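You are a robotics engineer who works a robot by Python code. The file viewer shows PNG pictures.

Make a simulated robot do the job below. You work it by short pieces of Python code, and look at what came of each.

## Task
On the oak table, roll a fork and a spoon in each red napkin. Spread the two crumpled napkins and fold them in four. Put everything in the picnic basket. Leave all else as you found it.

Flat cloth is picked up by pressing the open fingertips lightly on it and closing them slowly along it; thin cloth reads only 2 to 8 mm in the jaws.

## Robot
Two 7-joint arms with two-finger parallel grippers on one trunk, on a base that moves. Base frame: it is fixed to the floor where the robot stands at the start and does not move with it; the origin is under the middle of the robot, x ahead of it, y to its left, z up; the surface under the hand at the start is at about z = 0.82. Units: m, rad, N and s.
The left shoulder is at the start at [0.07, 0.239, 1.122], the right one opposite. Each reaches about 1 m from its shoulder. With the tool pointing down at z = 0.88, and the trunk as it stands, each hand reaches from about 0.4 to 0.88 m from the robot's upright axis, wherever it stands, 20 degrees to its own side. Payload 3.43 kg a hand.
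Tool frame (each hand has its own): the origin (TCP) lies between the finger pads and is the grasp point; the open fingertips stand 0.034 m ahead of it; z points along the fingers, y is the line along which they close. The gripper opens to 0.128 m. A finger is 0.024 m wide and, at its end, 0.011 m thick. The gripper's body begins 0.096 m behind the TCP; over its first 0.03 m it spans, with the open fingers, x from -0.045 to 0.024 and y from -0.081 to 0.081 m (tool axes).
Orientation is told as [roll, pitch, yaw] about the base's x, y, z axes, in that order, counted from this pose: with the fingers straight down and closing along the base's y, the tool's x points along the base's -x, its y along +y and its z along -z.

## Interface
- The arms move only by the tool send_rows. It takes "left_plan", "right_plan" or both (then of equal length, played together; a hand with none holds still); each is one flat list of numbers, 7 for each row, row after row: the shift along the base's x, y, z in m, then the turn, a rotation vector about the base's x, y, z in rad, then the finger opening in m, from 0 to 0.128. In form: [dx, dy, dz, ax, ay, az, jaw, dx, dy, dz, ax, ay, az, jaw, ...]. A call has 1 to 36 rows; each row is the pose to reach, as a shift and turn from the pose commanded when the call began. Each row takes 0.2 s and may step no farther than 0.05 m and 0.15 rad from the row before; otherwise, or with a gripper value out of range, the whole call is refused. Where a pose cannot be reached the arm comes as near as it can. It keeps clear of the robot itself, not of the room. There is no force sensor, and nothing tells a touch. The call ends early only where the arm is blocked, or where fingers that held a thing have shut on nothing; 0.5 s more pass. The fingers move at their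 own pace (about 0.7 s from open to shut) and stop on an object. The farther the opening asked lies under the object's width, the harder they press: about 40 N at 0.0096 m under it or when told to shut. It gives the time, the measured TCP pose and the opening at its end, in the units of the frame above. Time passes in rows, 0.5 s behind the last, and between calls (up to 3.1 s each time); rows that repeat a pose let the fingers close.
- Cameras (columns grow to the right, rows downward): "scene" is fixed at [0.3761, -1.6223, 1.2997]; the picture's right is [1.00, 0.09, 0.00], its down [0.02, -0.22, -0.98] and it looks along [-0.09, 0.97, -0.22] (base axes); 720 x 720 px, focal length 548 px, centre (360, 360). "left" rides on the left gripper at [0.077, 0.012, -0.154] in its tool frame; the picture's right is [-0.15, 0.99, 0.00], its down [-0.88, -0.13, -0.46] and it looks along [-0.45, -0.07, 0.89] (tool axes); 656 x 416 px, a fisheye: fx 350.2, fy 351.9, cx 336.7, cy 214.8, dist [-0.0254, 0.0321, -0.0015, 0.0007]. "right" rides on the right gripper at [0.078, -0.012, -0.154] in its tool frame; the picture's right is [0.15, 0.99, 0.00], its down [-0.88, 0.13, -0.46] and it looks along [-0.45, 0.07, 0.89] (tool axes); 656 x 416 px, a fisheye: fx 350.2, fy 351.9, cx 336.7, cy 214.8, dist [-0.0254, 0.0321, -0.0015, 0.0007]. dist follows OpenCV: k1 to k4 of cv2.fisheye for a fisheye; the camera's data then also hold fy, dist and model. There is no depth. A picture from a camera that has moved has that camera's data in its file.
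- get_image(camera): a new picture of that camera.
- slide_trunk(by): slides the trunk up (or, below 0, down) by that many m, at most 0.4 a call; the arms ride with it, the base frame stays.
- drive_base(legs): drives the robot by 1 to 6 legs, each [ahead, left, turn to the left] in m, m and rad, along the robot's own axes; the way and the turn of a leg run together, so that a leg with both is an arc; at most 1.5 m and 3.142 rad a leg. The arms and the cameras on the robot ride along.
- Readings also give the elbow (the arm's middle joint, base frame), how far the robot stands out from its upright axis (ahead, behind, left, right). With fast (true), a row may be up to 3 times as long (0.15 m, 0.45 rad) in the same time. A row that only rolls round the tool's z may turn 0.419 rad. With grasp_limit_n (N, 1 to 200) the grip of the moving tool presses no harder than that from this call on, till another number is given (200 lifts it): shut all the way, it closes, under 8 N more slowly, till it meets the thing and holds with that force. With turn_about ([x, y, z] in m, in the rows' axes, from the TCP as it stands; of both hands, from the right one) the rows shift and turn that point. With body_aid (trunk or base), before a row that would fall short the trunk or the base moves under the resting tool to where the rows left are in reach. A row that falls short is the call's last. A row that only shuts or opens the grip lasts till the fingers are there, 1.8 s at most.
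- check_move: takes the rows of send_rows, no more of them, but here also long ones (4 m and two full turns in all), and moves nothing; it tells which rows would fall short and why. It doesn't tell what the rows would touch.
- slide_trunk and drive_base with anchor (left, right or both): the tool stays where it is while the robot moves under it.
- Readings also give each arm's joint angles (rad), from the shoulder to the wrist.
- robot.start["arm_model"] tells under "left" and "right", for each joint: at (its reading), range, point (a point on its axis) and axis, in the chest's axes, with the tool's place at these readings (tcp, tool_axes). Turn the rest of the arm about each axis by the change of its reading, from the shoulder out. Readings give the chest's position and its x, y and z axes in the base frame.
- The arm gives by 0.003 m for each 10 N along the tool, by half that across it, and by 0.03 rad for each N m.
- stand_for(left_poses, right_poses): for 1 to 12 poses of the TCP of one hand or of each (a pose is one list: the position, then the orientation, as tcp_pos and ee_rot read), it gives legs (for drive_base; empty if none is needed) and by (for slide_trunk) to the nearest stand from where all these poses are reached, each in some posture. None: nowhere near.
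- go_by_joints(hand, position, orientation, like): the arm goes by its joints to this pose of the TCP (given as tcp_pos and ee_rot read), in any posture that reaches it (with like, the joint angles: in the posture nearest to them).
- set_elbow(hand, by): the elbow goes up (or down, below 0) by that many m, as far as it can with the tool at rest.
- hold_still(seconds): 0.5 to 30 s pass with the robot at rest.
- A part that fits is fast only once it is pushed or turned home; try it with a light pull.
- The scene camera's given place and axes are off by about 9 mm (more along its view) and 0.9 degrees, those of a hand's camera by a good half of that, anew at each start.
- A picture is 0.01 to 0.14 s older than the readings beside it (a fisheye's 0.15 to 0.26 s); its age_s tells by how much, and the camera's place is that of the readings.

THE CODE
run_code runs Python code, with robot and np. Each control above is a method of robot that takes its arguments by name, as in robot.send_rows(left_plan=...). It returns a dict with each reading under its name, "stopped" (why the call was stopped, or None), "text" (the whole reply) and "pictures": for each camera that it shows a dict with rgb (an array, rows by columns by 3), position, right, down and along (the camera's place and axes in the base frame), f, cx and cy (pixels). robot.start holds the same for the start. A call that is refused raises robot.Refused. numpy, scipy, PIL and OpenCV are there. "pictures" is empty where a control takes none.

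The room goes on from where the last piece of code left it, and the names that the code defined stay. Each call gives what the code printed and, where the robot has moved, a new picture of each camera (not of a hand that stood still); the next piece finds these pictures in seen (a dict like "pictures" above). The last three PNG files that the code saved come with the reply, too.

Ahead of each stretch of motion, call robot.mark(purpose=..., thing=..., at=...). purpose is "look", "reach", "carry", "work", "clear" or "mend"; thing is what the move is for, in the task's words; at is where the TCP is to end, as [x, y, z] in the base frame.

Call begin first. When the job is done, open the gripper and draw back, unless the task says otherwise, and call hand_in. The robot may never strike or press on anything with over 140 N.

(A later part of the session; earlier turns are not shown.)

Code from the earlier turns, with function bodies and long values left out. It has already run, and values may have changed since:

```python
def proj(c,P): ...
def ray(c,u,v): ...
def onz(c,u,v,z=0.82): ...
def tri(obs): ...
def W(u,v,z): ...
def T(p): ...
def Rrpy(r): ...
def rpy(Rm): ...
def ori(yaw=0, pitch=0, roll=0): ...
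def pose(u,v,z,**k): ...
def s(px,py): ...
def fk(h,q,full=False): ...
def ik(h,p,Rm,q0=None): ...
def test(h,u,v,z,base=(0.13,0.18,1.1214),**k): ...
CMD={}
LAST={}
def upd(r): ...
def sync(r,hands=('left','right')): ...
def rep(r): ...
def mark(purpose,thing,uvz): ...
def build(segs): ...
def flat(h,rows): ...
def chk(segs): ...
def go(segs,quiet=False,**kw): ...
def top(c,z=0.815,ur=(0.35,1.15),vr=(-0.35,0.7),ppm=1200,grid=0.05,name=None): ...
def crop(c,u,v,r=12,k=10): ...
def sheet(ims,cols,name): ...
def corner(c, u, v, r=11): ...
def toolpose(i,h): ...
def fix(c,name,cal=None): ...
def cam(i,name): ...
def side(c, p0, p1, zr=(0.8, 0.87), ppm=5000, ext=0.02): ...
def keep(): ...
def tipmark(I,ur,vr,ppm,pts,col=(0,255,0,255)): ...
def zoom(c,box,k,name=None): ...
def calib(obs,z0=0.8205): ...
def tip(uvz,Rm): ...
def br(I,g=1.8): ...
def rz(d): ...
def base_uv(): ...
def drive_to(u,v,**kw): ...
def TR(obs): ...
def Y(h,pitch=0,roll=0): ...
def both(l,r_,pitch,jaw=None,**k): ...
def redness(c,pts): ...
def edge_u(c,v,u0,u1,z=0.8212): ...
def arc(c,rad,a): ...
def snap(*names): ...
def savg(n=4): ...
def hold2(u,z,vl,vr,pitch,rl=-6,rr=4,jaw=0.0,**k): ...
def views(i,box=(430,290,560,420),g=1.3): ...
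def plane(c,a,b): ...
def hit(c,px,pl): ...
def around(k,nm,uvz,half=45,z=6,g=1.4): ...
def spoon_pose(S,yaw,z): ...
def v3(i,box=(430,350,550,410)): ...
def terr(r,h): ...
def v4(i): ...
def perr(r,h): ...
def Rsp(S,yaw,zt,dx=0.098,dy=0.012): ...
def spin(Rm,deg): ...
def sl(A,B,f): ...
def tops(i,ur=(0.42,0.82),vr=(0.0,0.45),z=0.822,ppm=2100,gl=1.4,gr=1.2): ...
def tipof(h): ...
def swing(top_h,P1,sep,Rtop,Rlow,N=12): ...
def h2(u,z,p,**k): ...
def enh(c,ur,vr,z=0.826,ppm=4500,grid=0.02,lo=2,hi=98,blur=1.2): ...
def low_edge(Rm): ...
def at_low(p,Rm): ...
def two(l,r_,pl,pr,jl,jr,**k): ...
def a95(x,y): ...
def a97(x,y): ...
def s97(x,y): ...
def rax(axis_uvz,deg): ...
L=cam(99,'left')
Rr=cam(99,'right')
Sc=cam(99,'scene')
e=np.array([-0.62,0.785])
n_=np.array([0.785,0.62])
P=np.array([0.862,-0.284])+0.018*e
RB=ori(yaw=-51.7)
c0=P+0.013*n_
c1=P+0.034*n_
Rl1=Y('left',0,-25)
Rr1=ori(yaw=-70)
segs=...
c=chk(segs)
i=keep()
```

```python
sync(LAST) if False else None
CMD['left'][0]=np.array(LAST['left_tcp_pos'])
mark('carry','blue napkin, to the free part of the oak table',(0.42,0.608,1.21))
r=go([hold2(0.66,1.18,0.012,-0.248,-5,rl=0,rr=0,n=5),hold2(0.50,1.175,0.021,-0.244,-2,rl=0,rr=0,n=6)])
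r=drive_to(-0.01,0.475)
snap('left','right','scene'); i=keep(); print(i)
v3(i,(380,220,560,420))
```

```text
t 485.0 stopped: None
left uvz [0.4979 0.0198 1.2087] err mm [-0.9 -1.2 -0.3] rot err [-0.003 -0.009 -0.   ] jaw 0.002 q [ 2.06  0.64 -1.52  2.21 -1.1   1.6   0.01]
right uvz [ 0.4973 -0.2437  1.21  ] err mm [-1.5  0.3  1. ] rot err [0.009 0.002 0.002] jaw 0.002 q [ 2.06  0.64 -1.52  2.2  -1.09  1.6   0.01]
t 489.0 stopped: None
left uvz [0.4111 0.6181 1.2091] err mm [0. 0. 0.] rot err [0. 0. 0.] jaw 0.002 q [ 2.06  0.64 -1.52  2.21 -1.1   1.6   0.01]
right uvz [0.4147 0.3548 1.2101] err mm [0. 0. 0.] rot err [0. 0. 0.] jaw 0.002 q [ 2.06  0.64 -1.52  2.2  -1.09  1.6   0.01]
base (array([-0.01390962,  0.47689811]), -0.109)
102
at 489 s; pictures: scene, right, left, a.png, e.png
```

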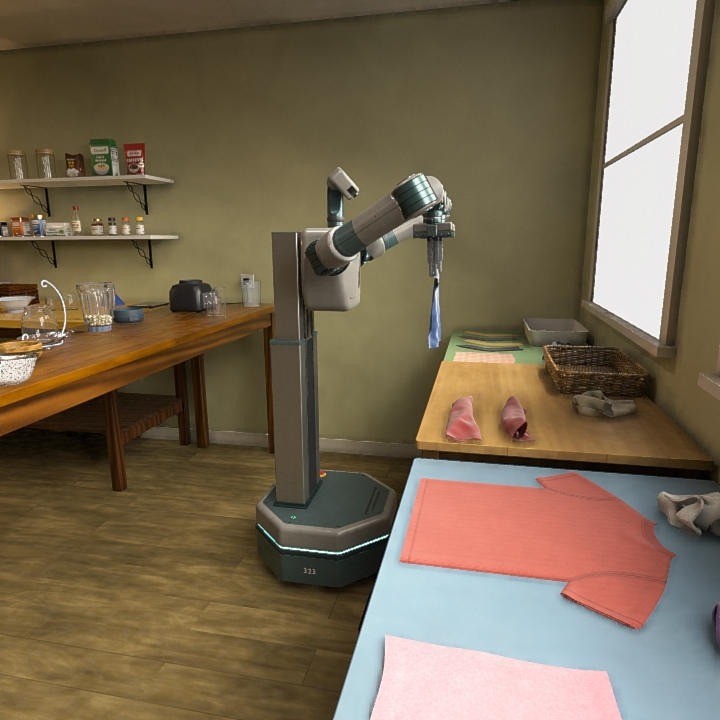

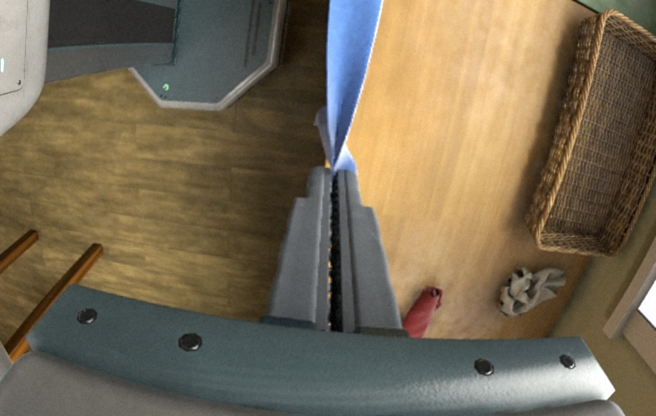

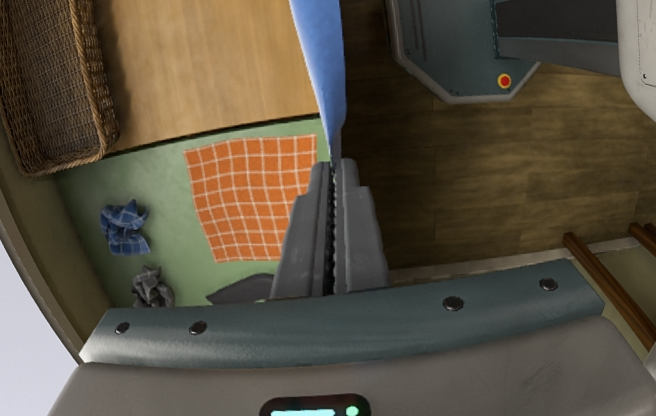

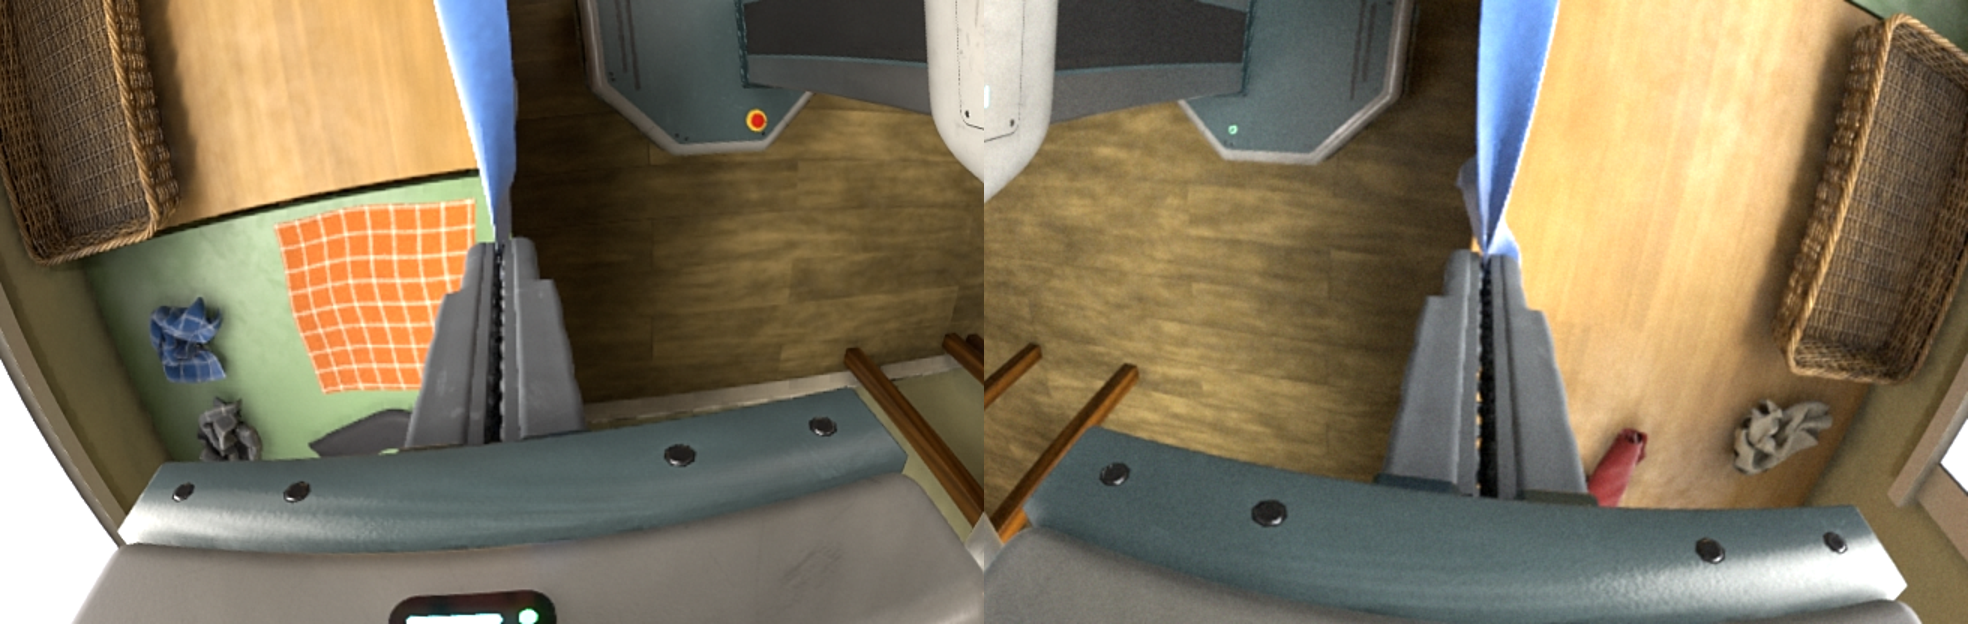

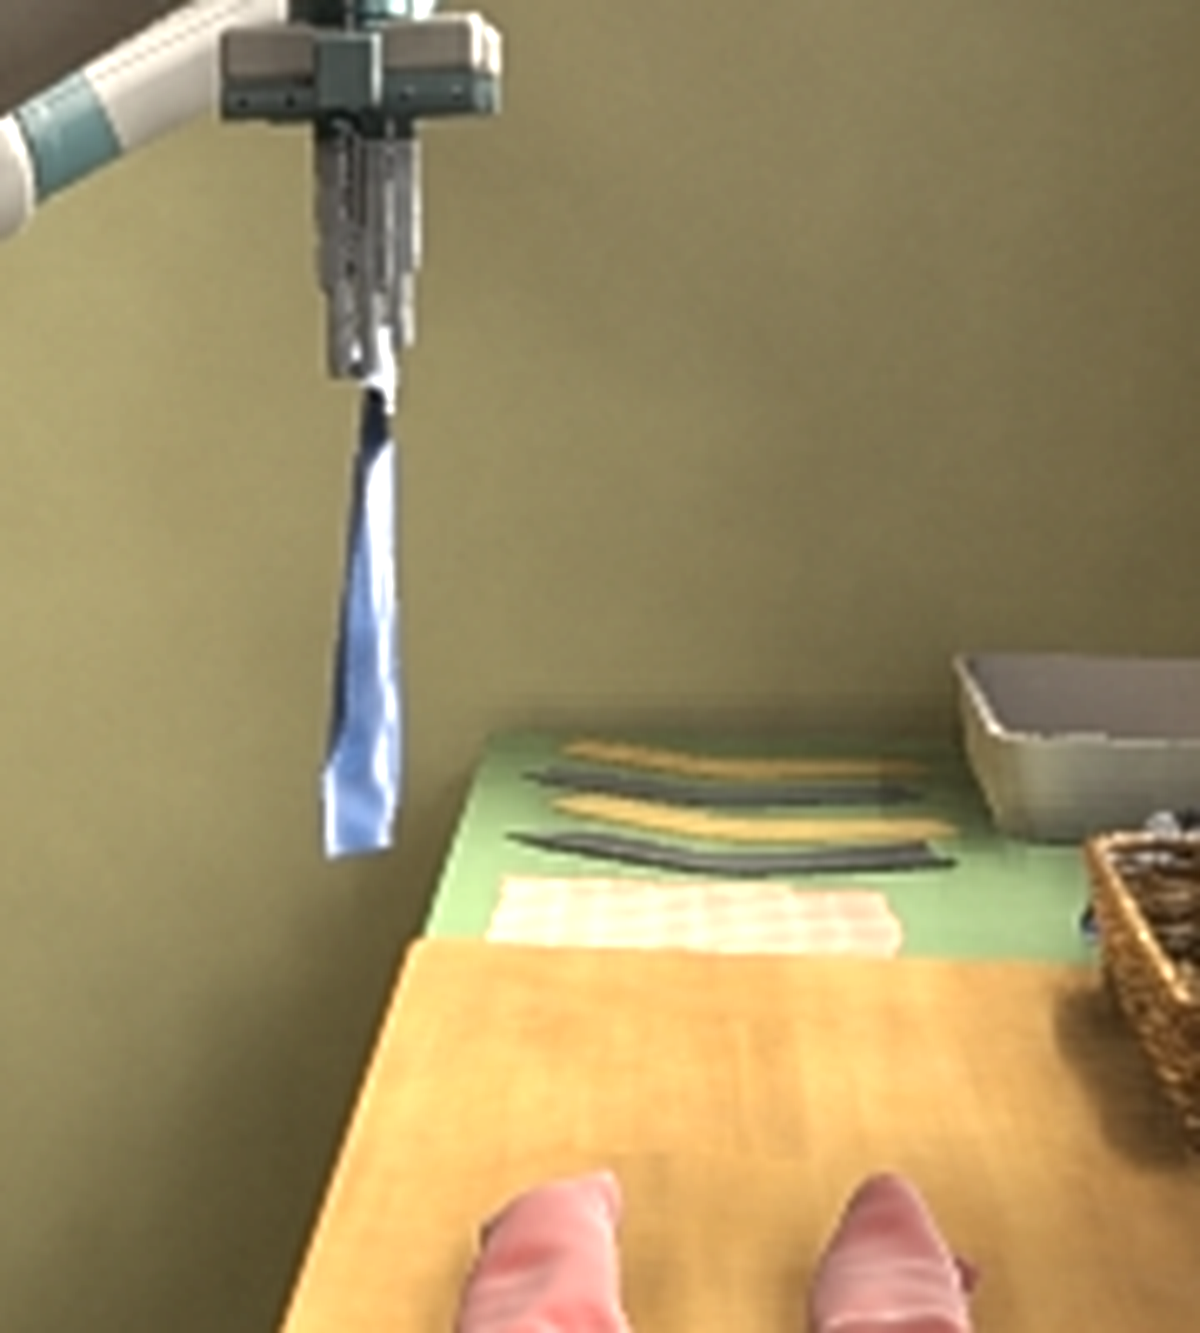

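```python
vl,vr=0.606,0.341
mark('work','spread the blue napkin on the oak table',(0.742,vl,0.866))
path=[(0.402,1.10,-1,2),(0.400,0.99,0,3),(0.415,0.93,1,2),(0.465,0.885,3,2),(0.56,0.862,5,4),(0.66,0.846,7,4),(0.715,0.836,8,3),(0.738,0.831,8,2)]
segs=[hold2(u,z,vl,vr,p,rl=0,rr=0,n=n) for u,z,p,n in path]
c=chk(segs)
if 'every row' in c['text']: r=go(segs)
snap('left','right','scene'); i=keep(); print(i)
v3(i,(420,320,580,420)); tops(i,ur=(0.42,0.82),vr=(0.26,0.70))
```

```text
22 rows: every row is in reach
t 494.7 stopped: None
left uvz [0.7435 0.604  0.8647] err mm [ 0.8 -2.   0. ] rot err [-0.     0.001  0.004] jaw 0.002 q [ 1.43  0.13 -1.75  0.7  -1.44  1.45 -1.02]
right uvz [0.7434 0.3411 0.8639] err mm [ 0.6  0.1 -0.8] rot err [ 0.003  0.001 -0.005] jaw 0.002 q [ 1.43  0.22 -1.75  0.79 -1.44  1.44 -0.99]
103
at 495 s; pictures: scene, right, left, a.png, e.png, b.png
```

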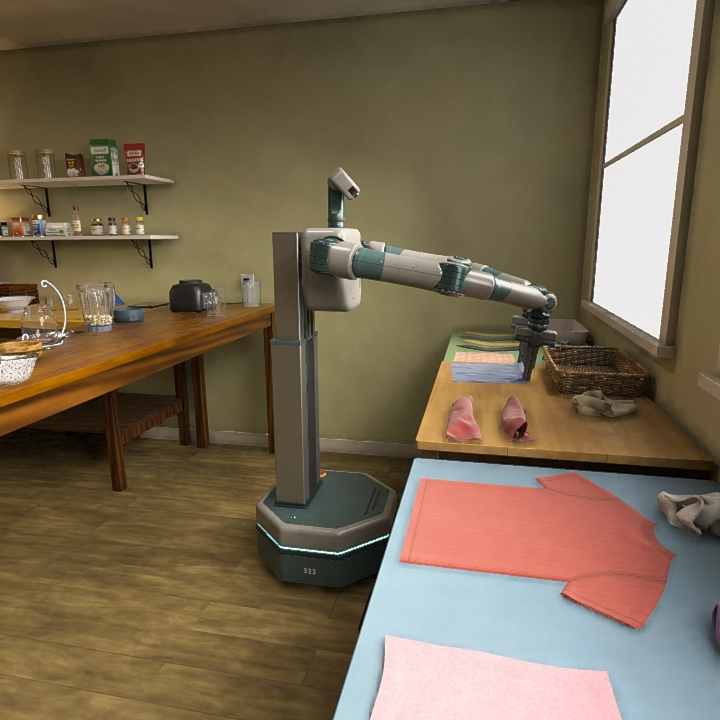

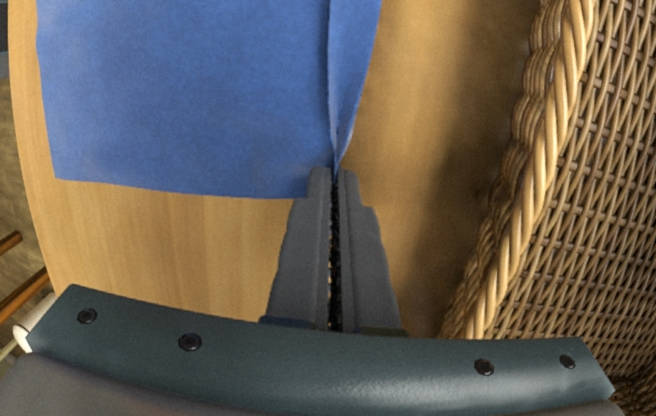

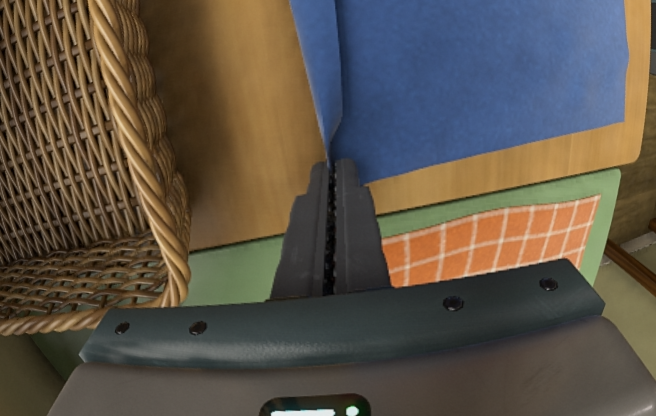

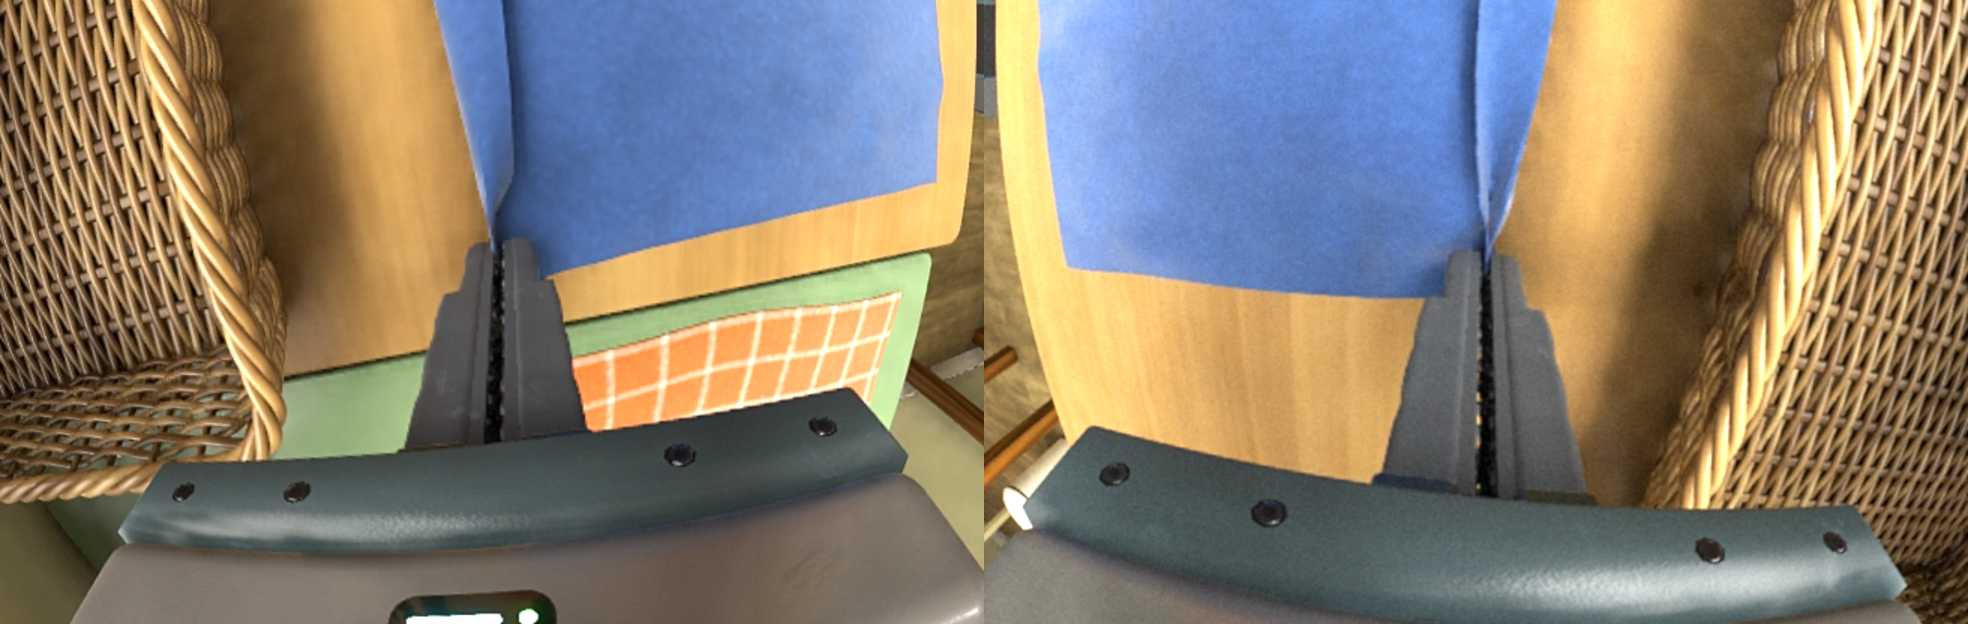

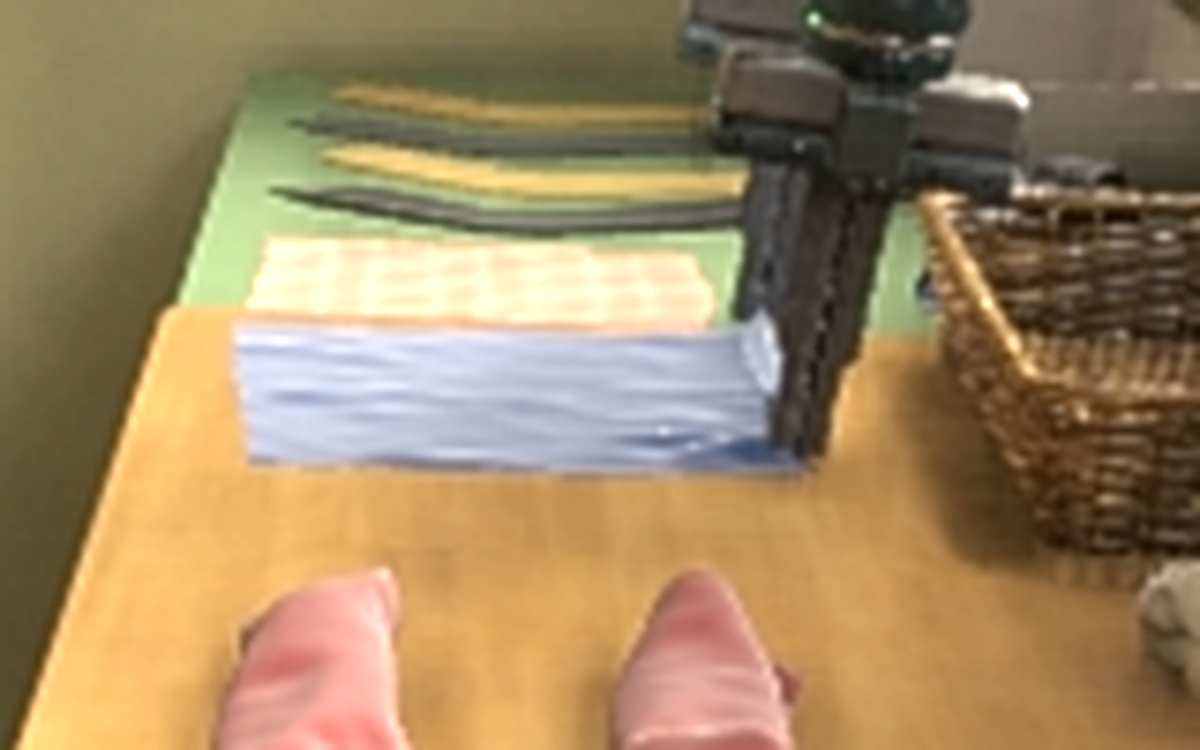

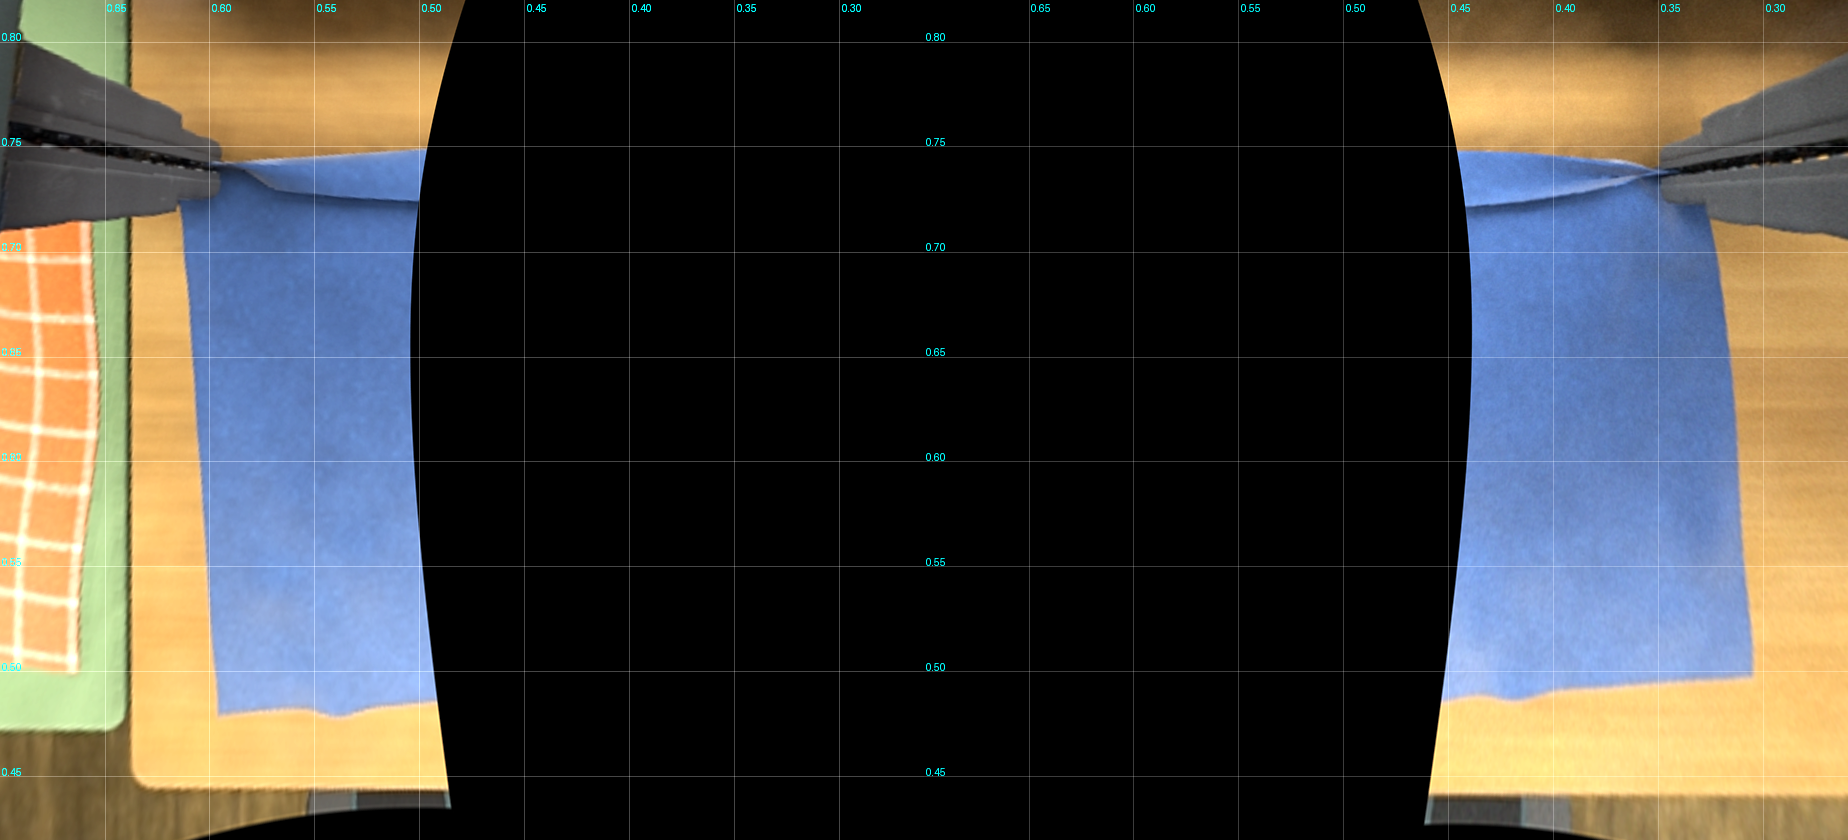

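```python
sheet([br(top(cam(103,'left'),0.897,(0.72,0.92),(0.42,0.68),3400,0.02),1.4),br(top(cam(103,'right'),0.897,(0.72,0.92),(0.25,0.51),3400,0.02),1.3)],2,'/tmp/b.png')
```

```text
at 495 s; pictures: b.png
```

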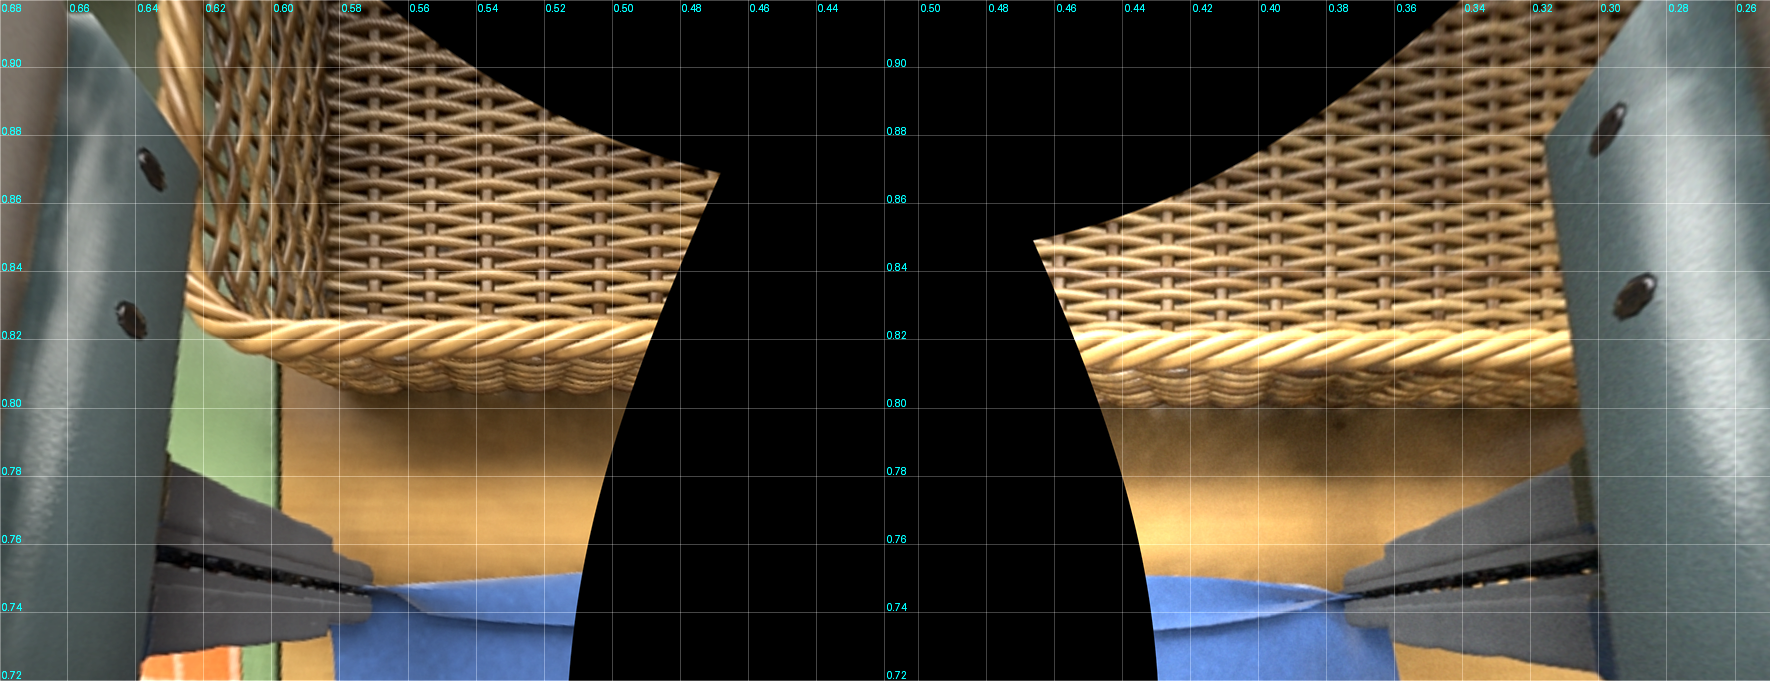

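```python
mark('clear','blue napkin',(0.775,vl,0.90))
path=[(0.740,0.829,7,0.012,2),(0.762,0.827,0,0.012,2),(0.783,0.827,-8,0.012,2),(0.783,0.848,-8,0.012,1),(0.74,0.875,-5,0.025,2)]
segs=[hold2(u,z,vl,vr,p,rl=0,rr=0,jaw=j,n=n) for u,z,p,j,n in path]
c=chk(segs)
if 'every row' in c['text']:
    r=go(segs,quiet=True)
    mark('reach','near corners of the blue napkin',(0.494,0.578,0.852))
    r=go([dict(left=((0.50,0.578,0.905),spin(Y('left'),3.6),0.042),right=((0.515,0.325,0.905),spin(Y('right'),3.6),0.042))])
snap('left','right','scene'); i=keep(); print(i)
v3(i,(420,320,580,420)); tops(i,ur=(0.42,0.84),vr=(0.26,0.66))
```

```text
9 rows: every row is in reach
t 500.0 stopped: None
left uvz [0.5005 0.5769 0.9048] err mm [ 0.5 -1.1 -0.2] rot err [-0.002 -0.002  0.002] jaw 0.0422 q [ 1.58  0.48 -1.88  1.99 -1.7   1.28  0.  ]
right uvz [0.5156 0.3239 0.9045] err mm [ 0.6 -1.1 -0.5] rot err [-0.002  0.002 -0.002] jaw 0.0416 q [ 1.58  0.65 -1.89  2.01 -1.7   1.29 -0.23]
104
at 500 s; pictures: scene, right, left, a.png, e.png, b.png
```

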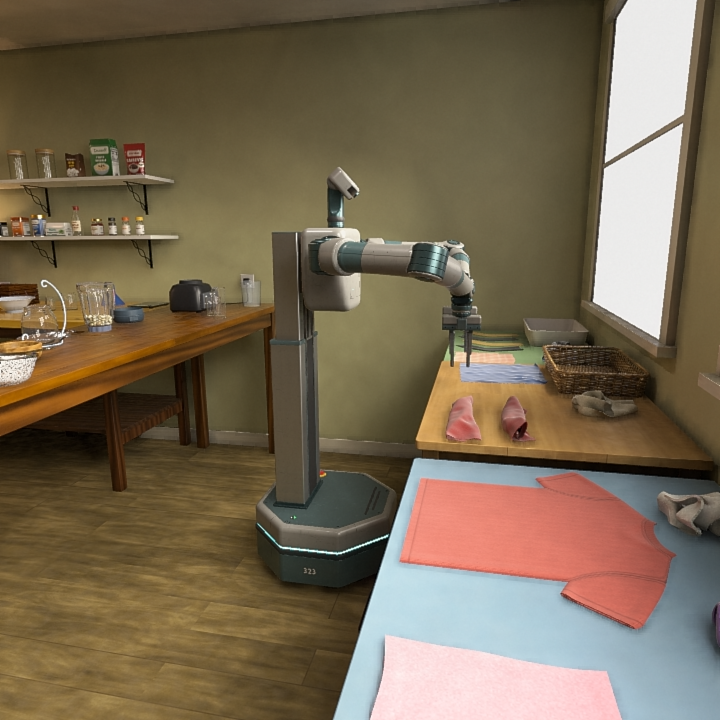

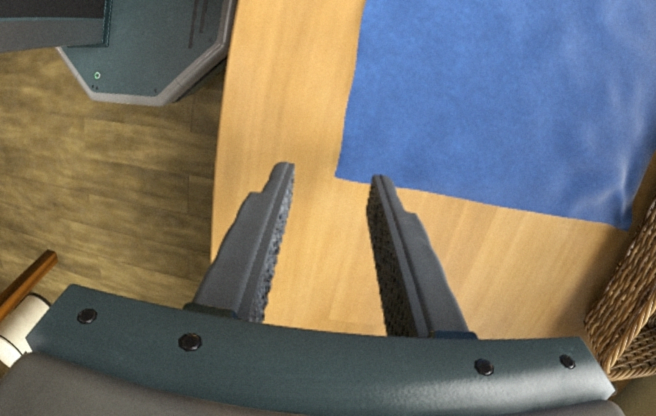

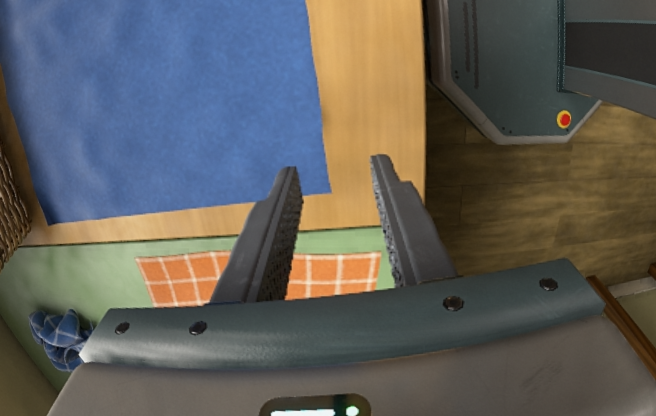

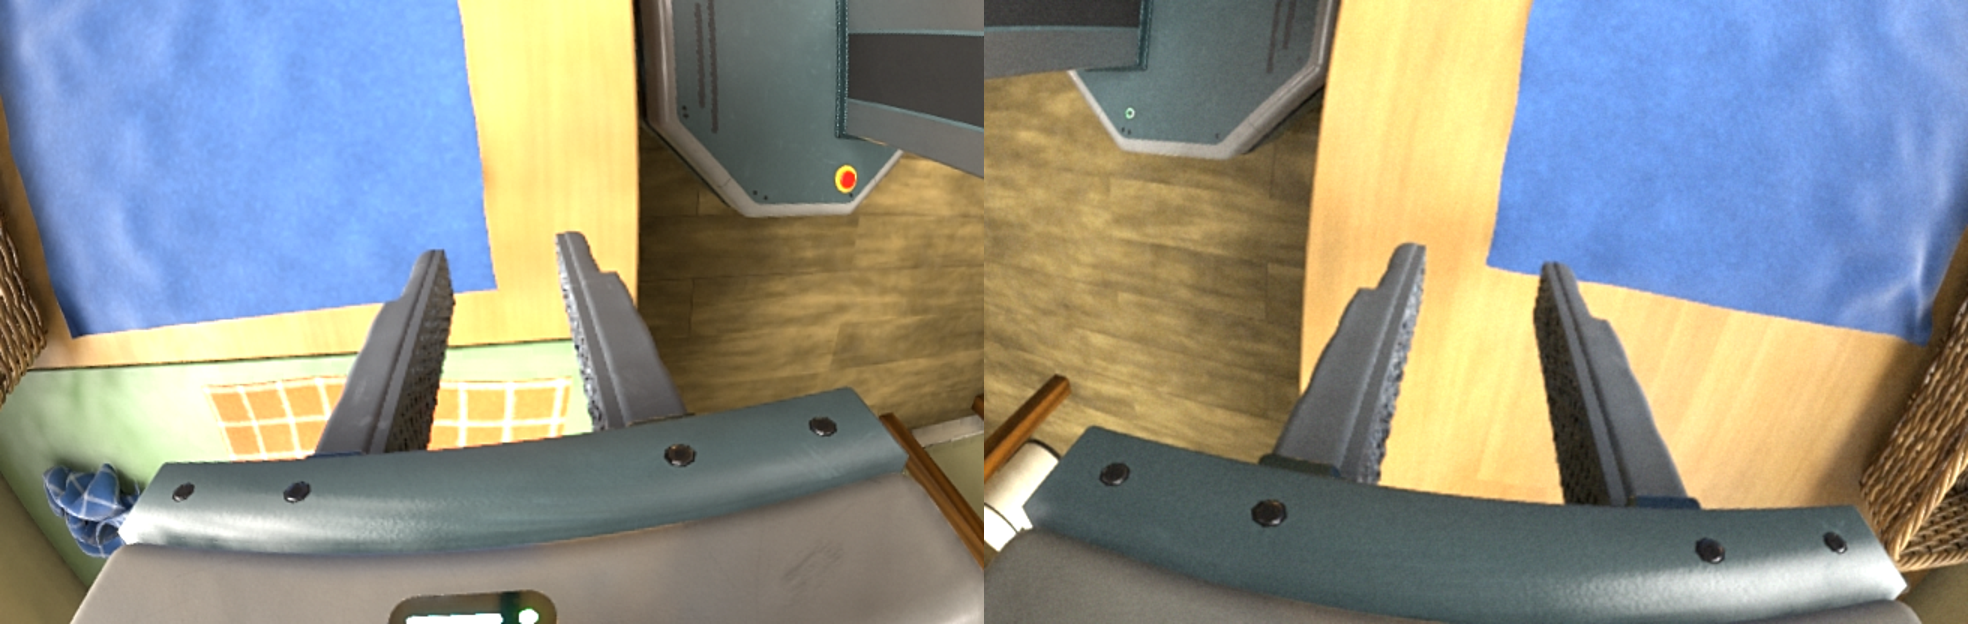

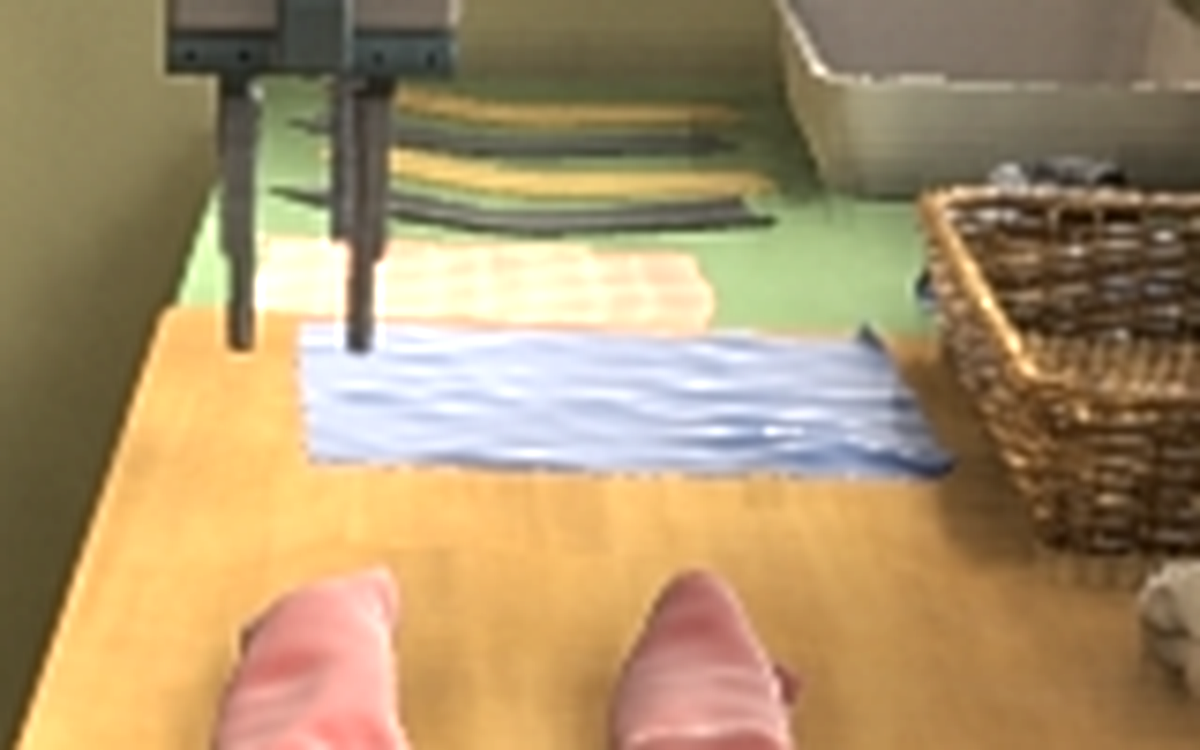

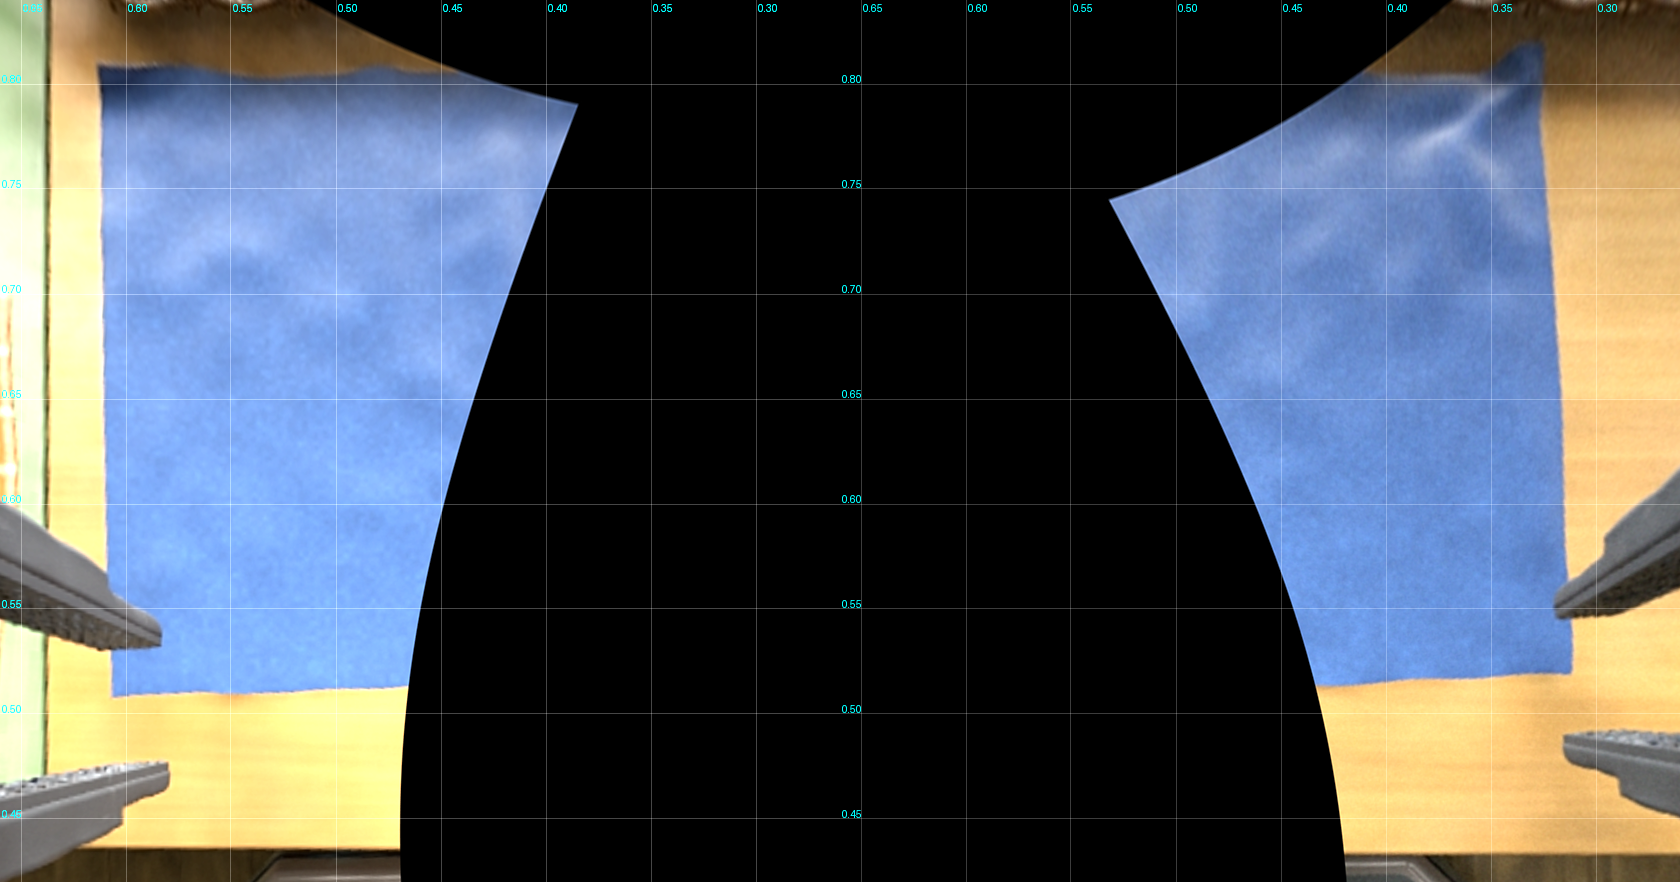

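```python
vl,vr=0.586,0.332
eL,eR=0.509,0.518
Al,Ar=spin(Y('left'),2),spin(Y('right'),2)
segs=[dict(left=((eL+0.013,vl,0.864),Al,0.042),right=((eR+0.013,vr,0.864),Ar,0.042),n=2),
      dict(left=((eL+0.013,vl,0.852),None,None),right=((eR+0.013,vr,0.852),None,None),n=2),
      dict(left=((eL+0.034,vl,0.852),None,0.0),right=((eR+0.034,vr,0.852),None,0.0),n=8),
      dict(left=(None,None,0.0),right=(None,None,0.0),n=1)]
r=go(segs,grasp_limit_n=25)
if min(r['left_grip_width'],r['right_grip_width'])>0.001:
    mark('work','fold the blue napkin in half',(0.665,0.59,0.86))
    vl,vr=0.591,0.335
    segs=[both((0.535,0.587,0.834),(0.542,0.332,0.834),0,0.0,n=2),both((0.48,0.589,0.842),(0.483,0.334,0.842),-2,0.0,n=2),both((0.424,vl,0.852),(0.424,vr,0.852),-3,0.0,n=3),
          both((0.445,vl,0.888),(0.445,vr,0.888),0,0.0,n=2),both((0.49,vl,0.915),(0.49,vr,0.915),6,0.0,n=2),both((0.54,vl,0.918),(0.54,vr,0.918),13,0.0,n=2)]
    c=chk(segs)
    if 'every row' in c['text']: r=go(segs)
snap('left','right','scene'); i=keep(); print(i)
v3(i,(420,320,580,420)); tops(i,ur=(0.42,0.84),vr=(0.26,0.66))
```

```text
t 503.4 stopped: None
left uvz [0.5445 0.5846 0.8548] err mm [ 1.5 -1.4  2.8] rot err [-0.     0.002 -0.003] jaw 0.002 q [ 1.51  0.46 -1.92  1.8  -1.72  1.22 -0.17]
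right uvz [0.5522 0.3319 0.8547] err mm [ 0.2 -0.1  2.7] rot err [-0.002 -0.    -0.002] jaw 0.002 q [ 1.5   0.58 -1.91  1.84 -1.74  1.23 -0.29]
13 rows: every row is in reach
t 507.4 stopped: None
left uvz [0.5497 0.59   0.9502] err mm [ 2.  -1.  -0.9] rot err [ 0.002 -0.004 -0.   ] jaw 0.002 q [ 1.61  0.46 -1.81  1.68 -1.35  1.43 -0.4 ]
right uvz [0.5496 0.3338 0.9497] err mm [ 2.  -1.2 -1.4] rot err [ 0.003 -0.002  0.002] jaw 0.002 q [ 1.62  0.57 -1.82  1.74 -1.36  1.43 -0.43]
105
at 507 s; pictures: scene, right, left, a.png, e.png, b.png
```

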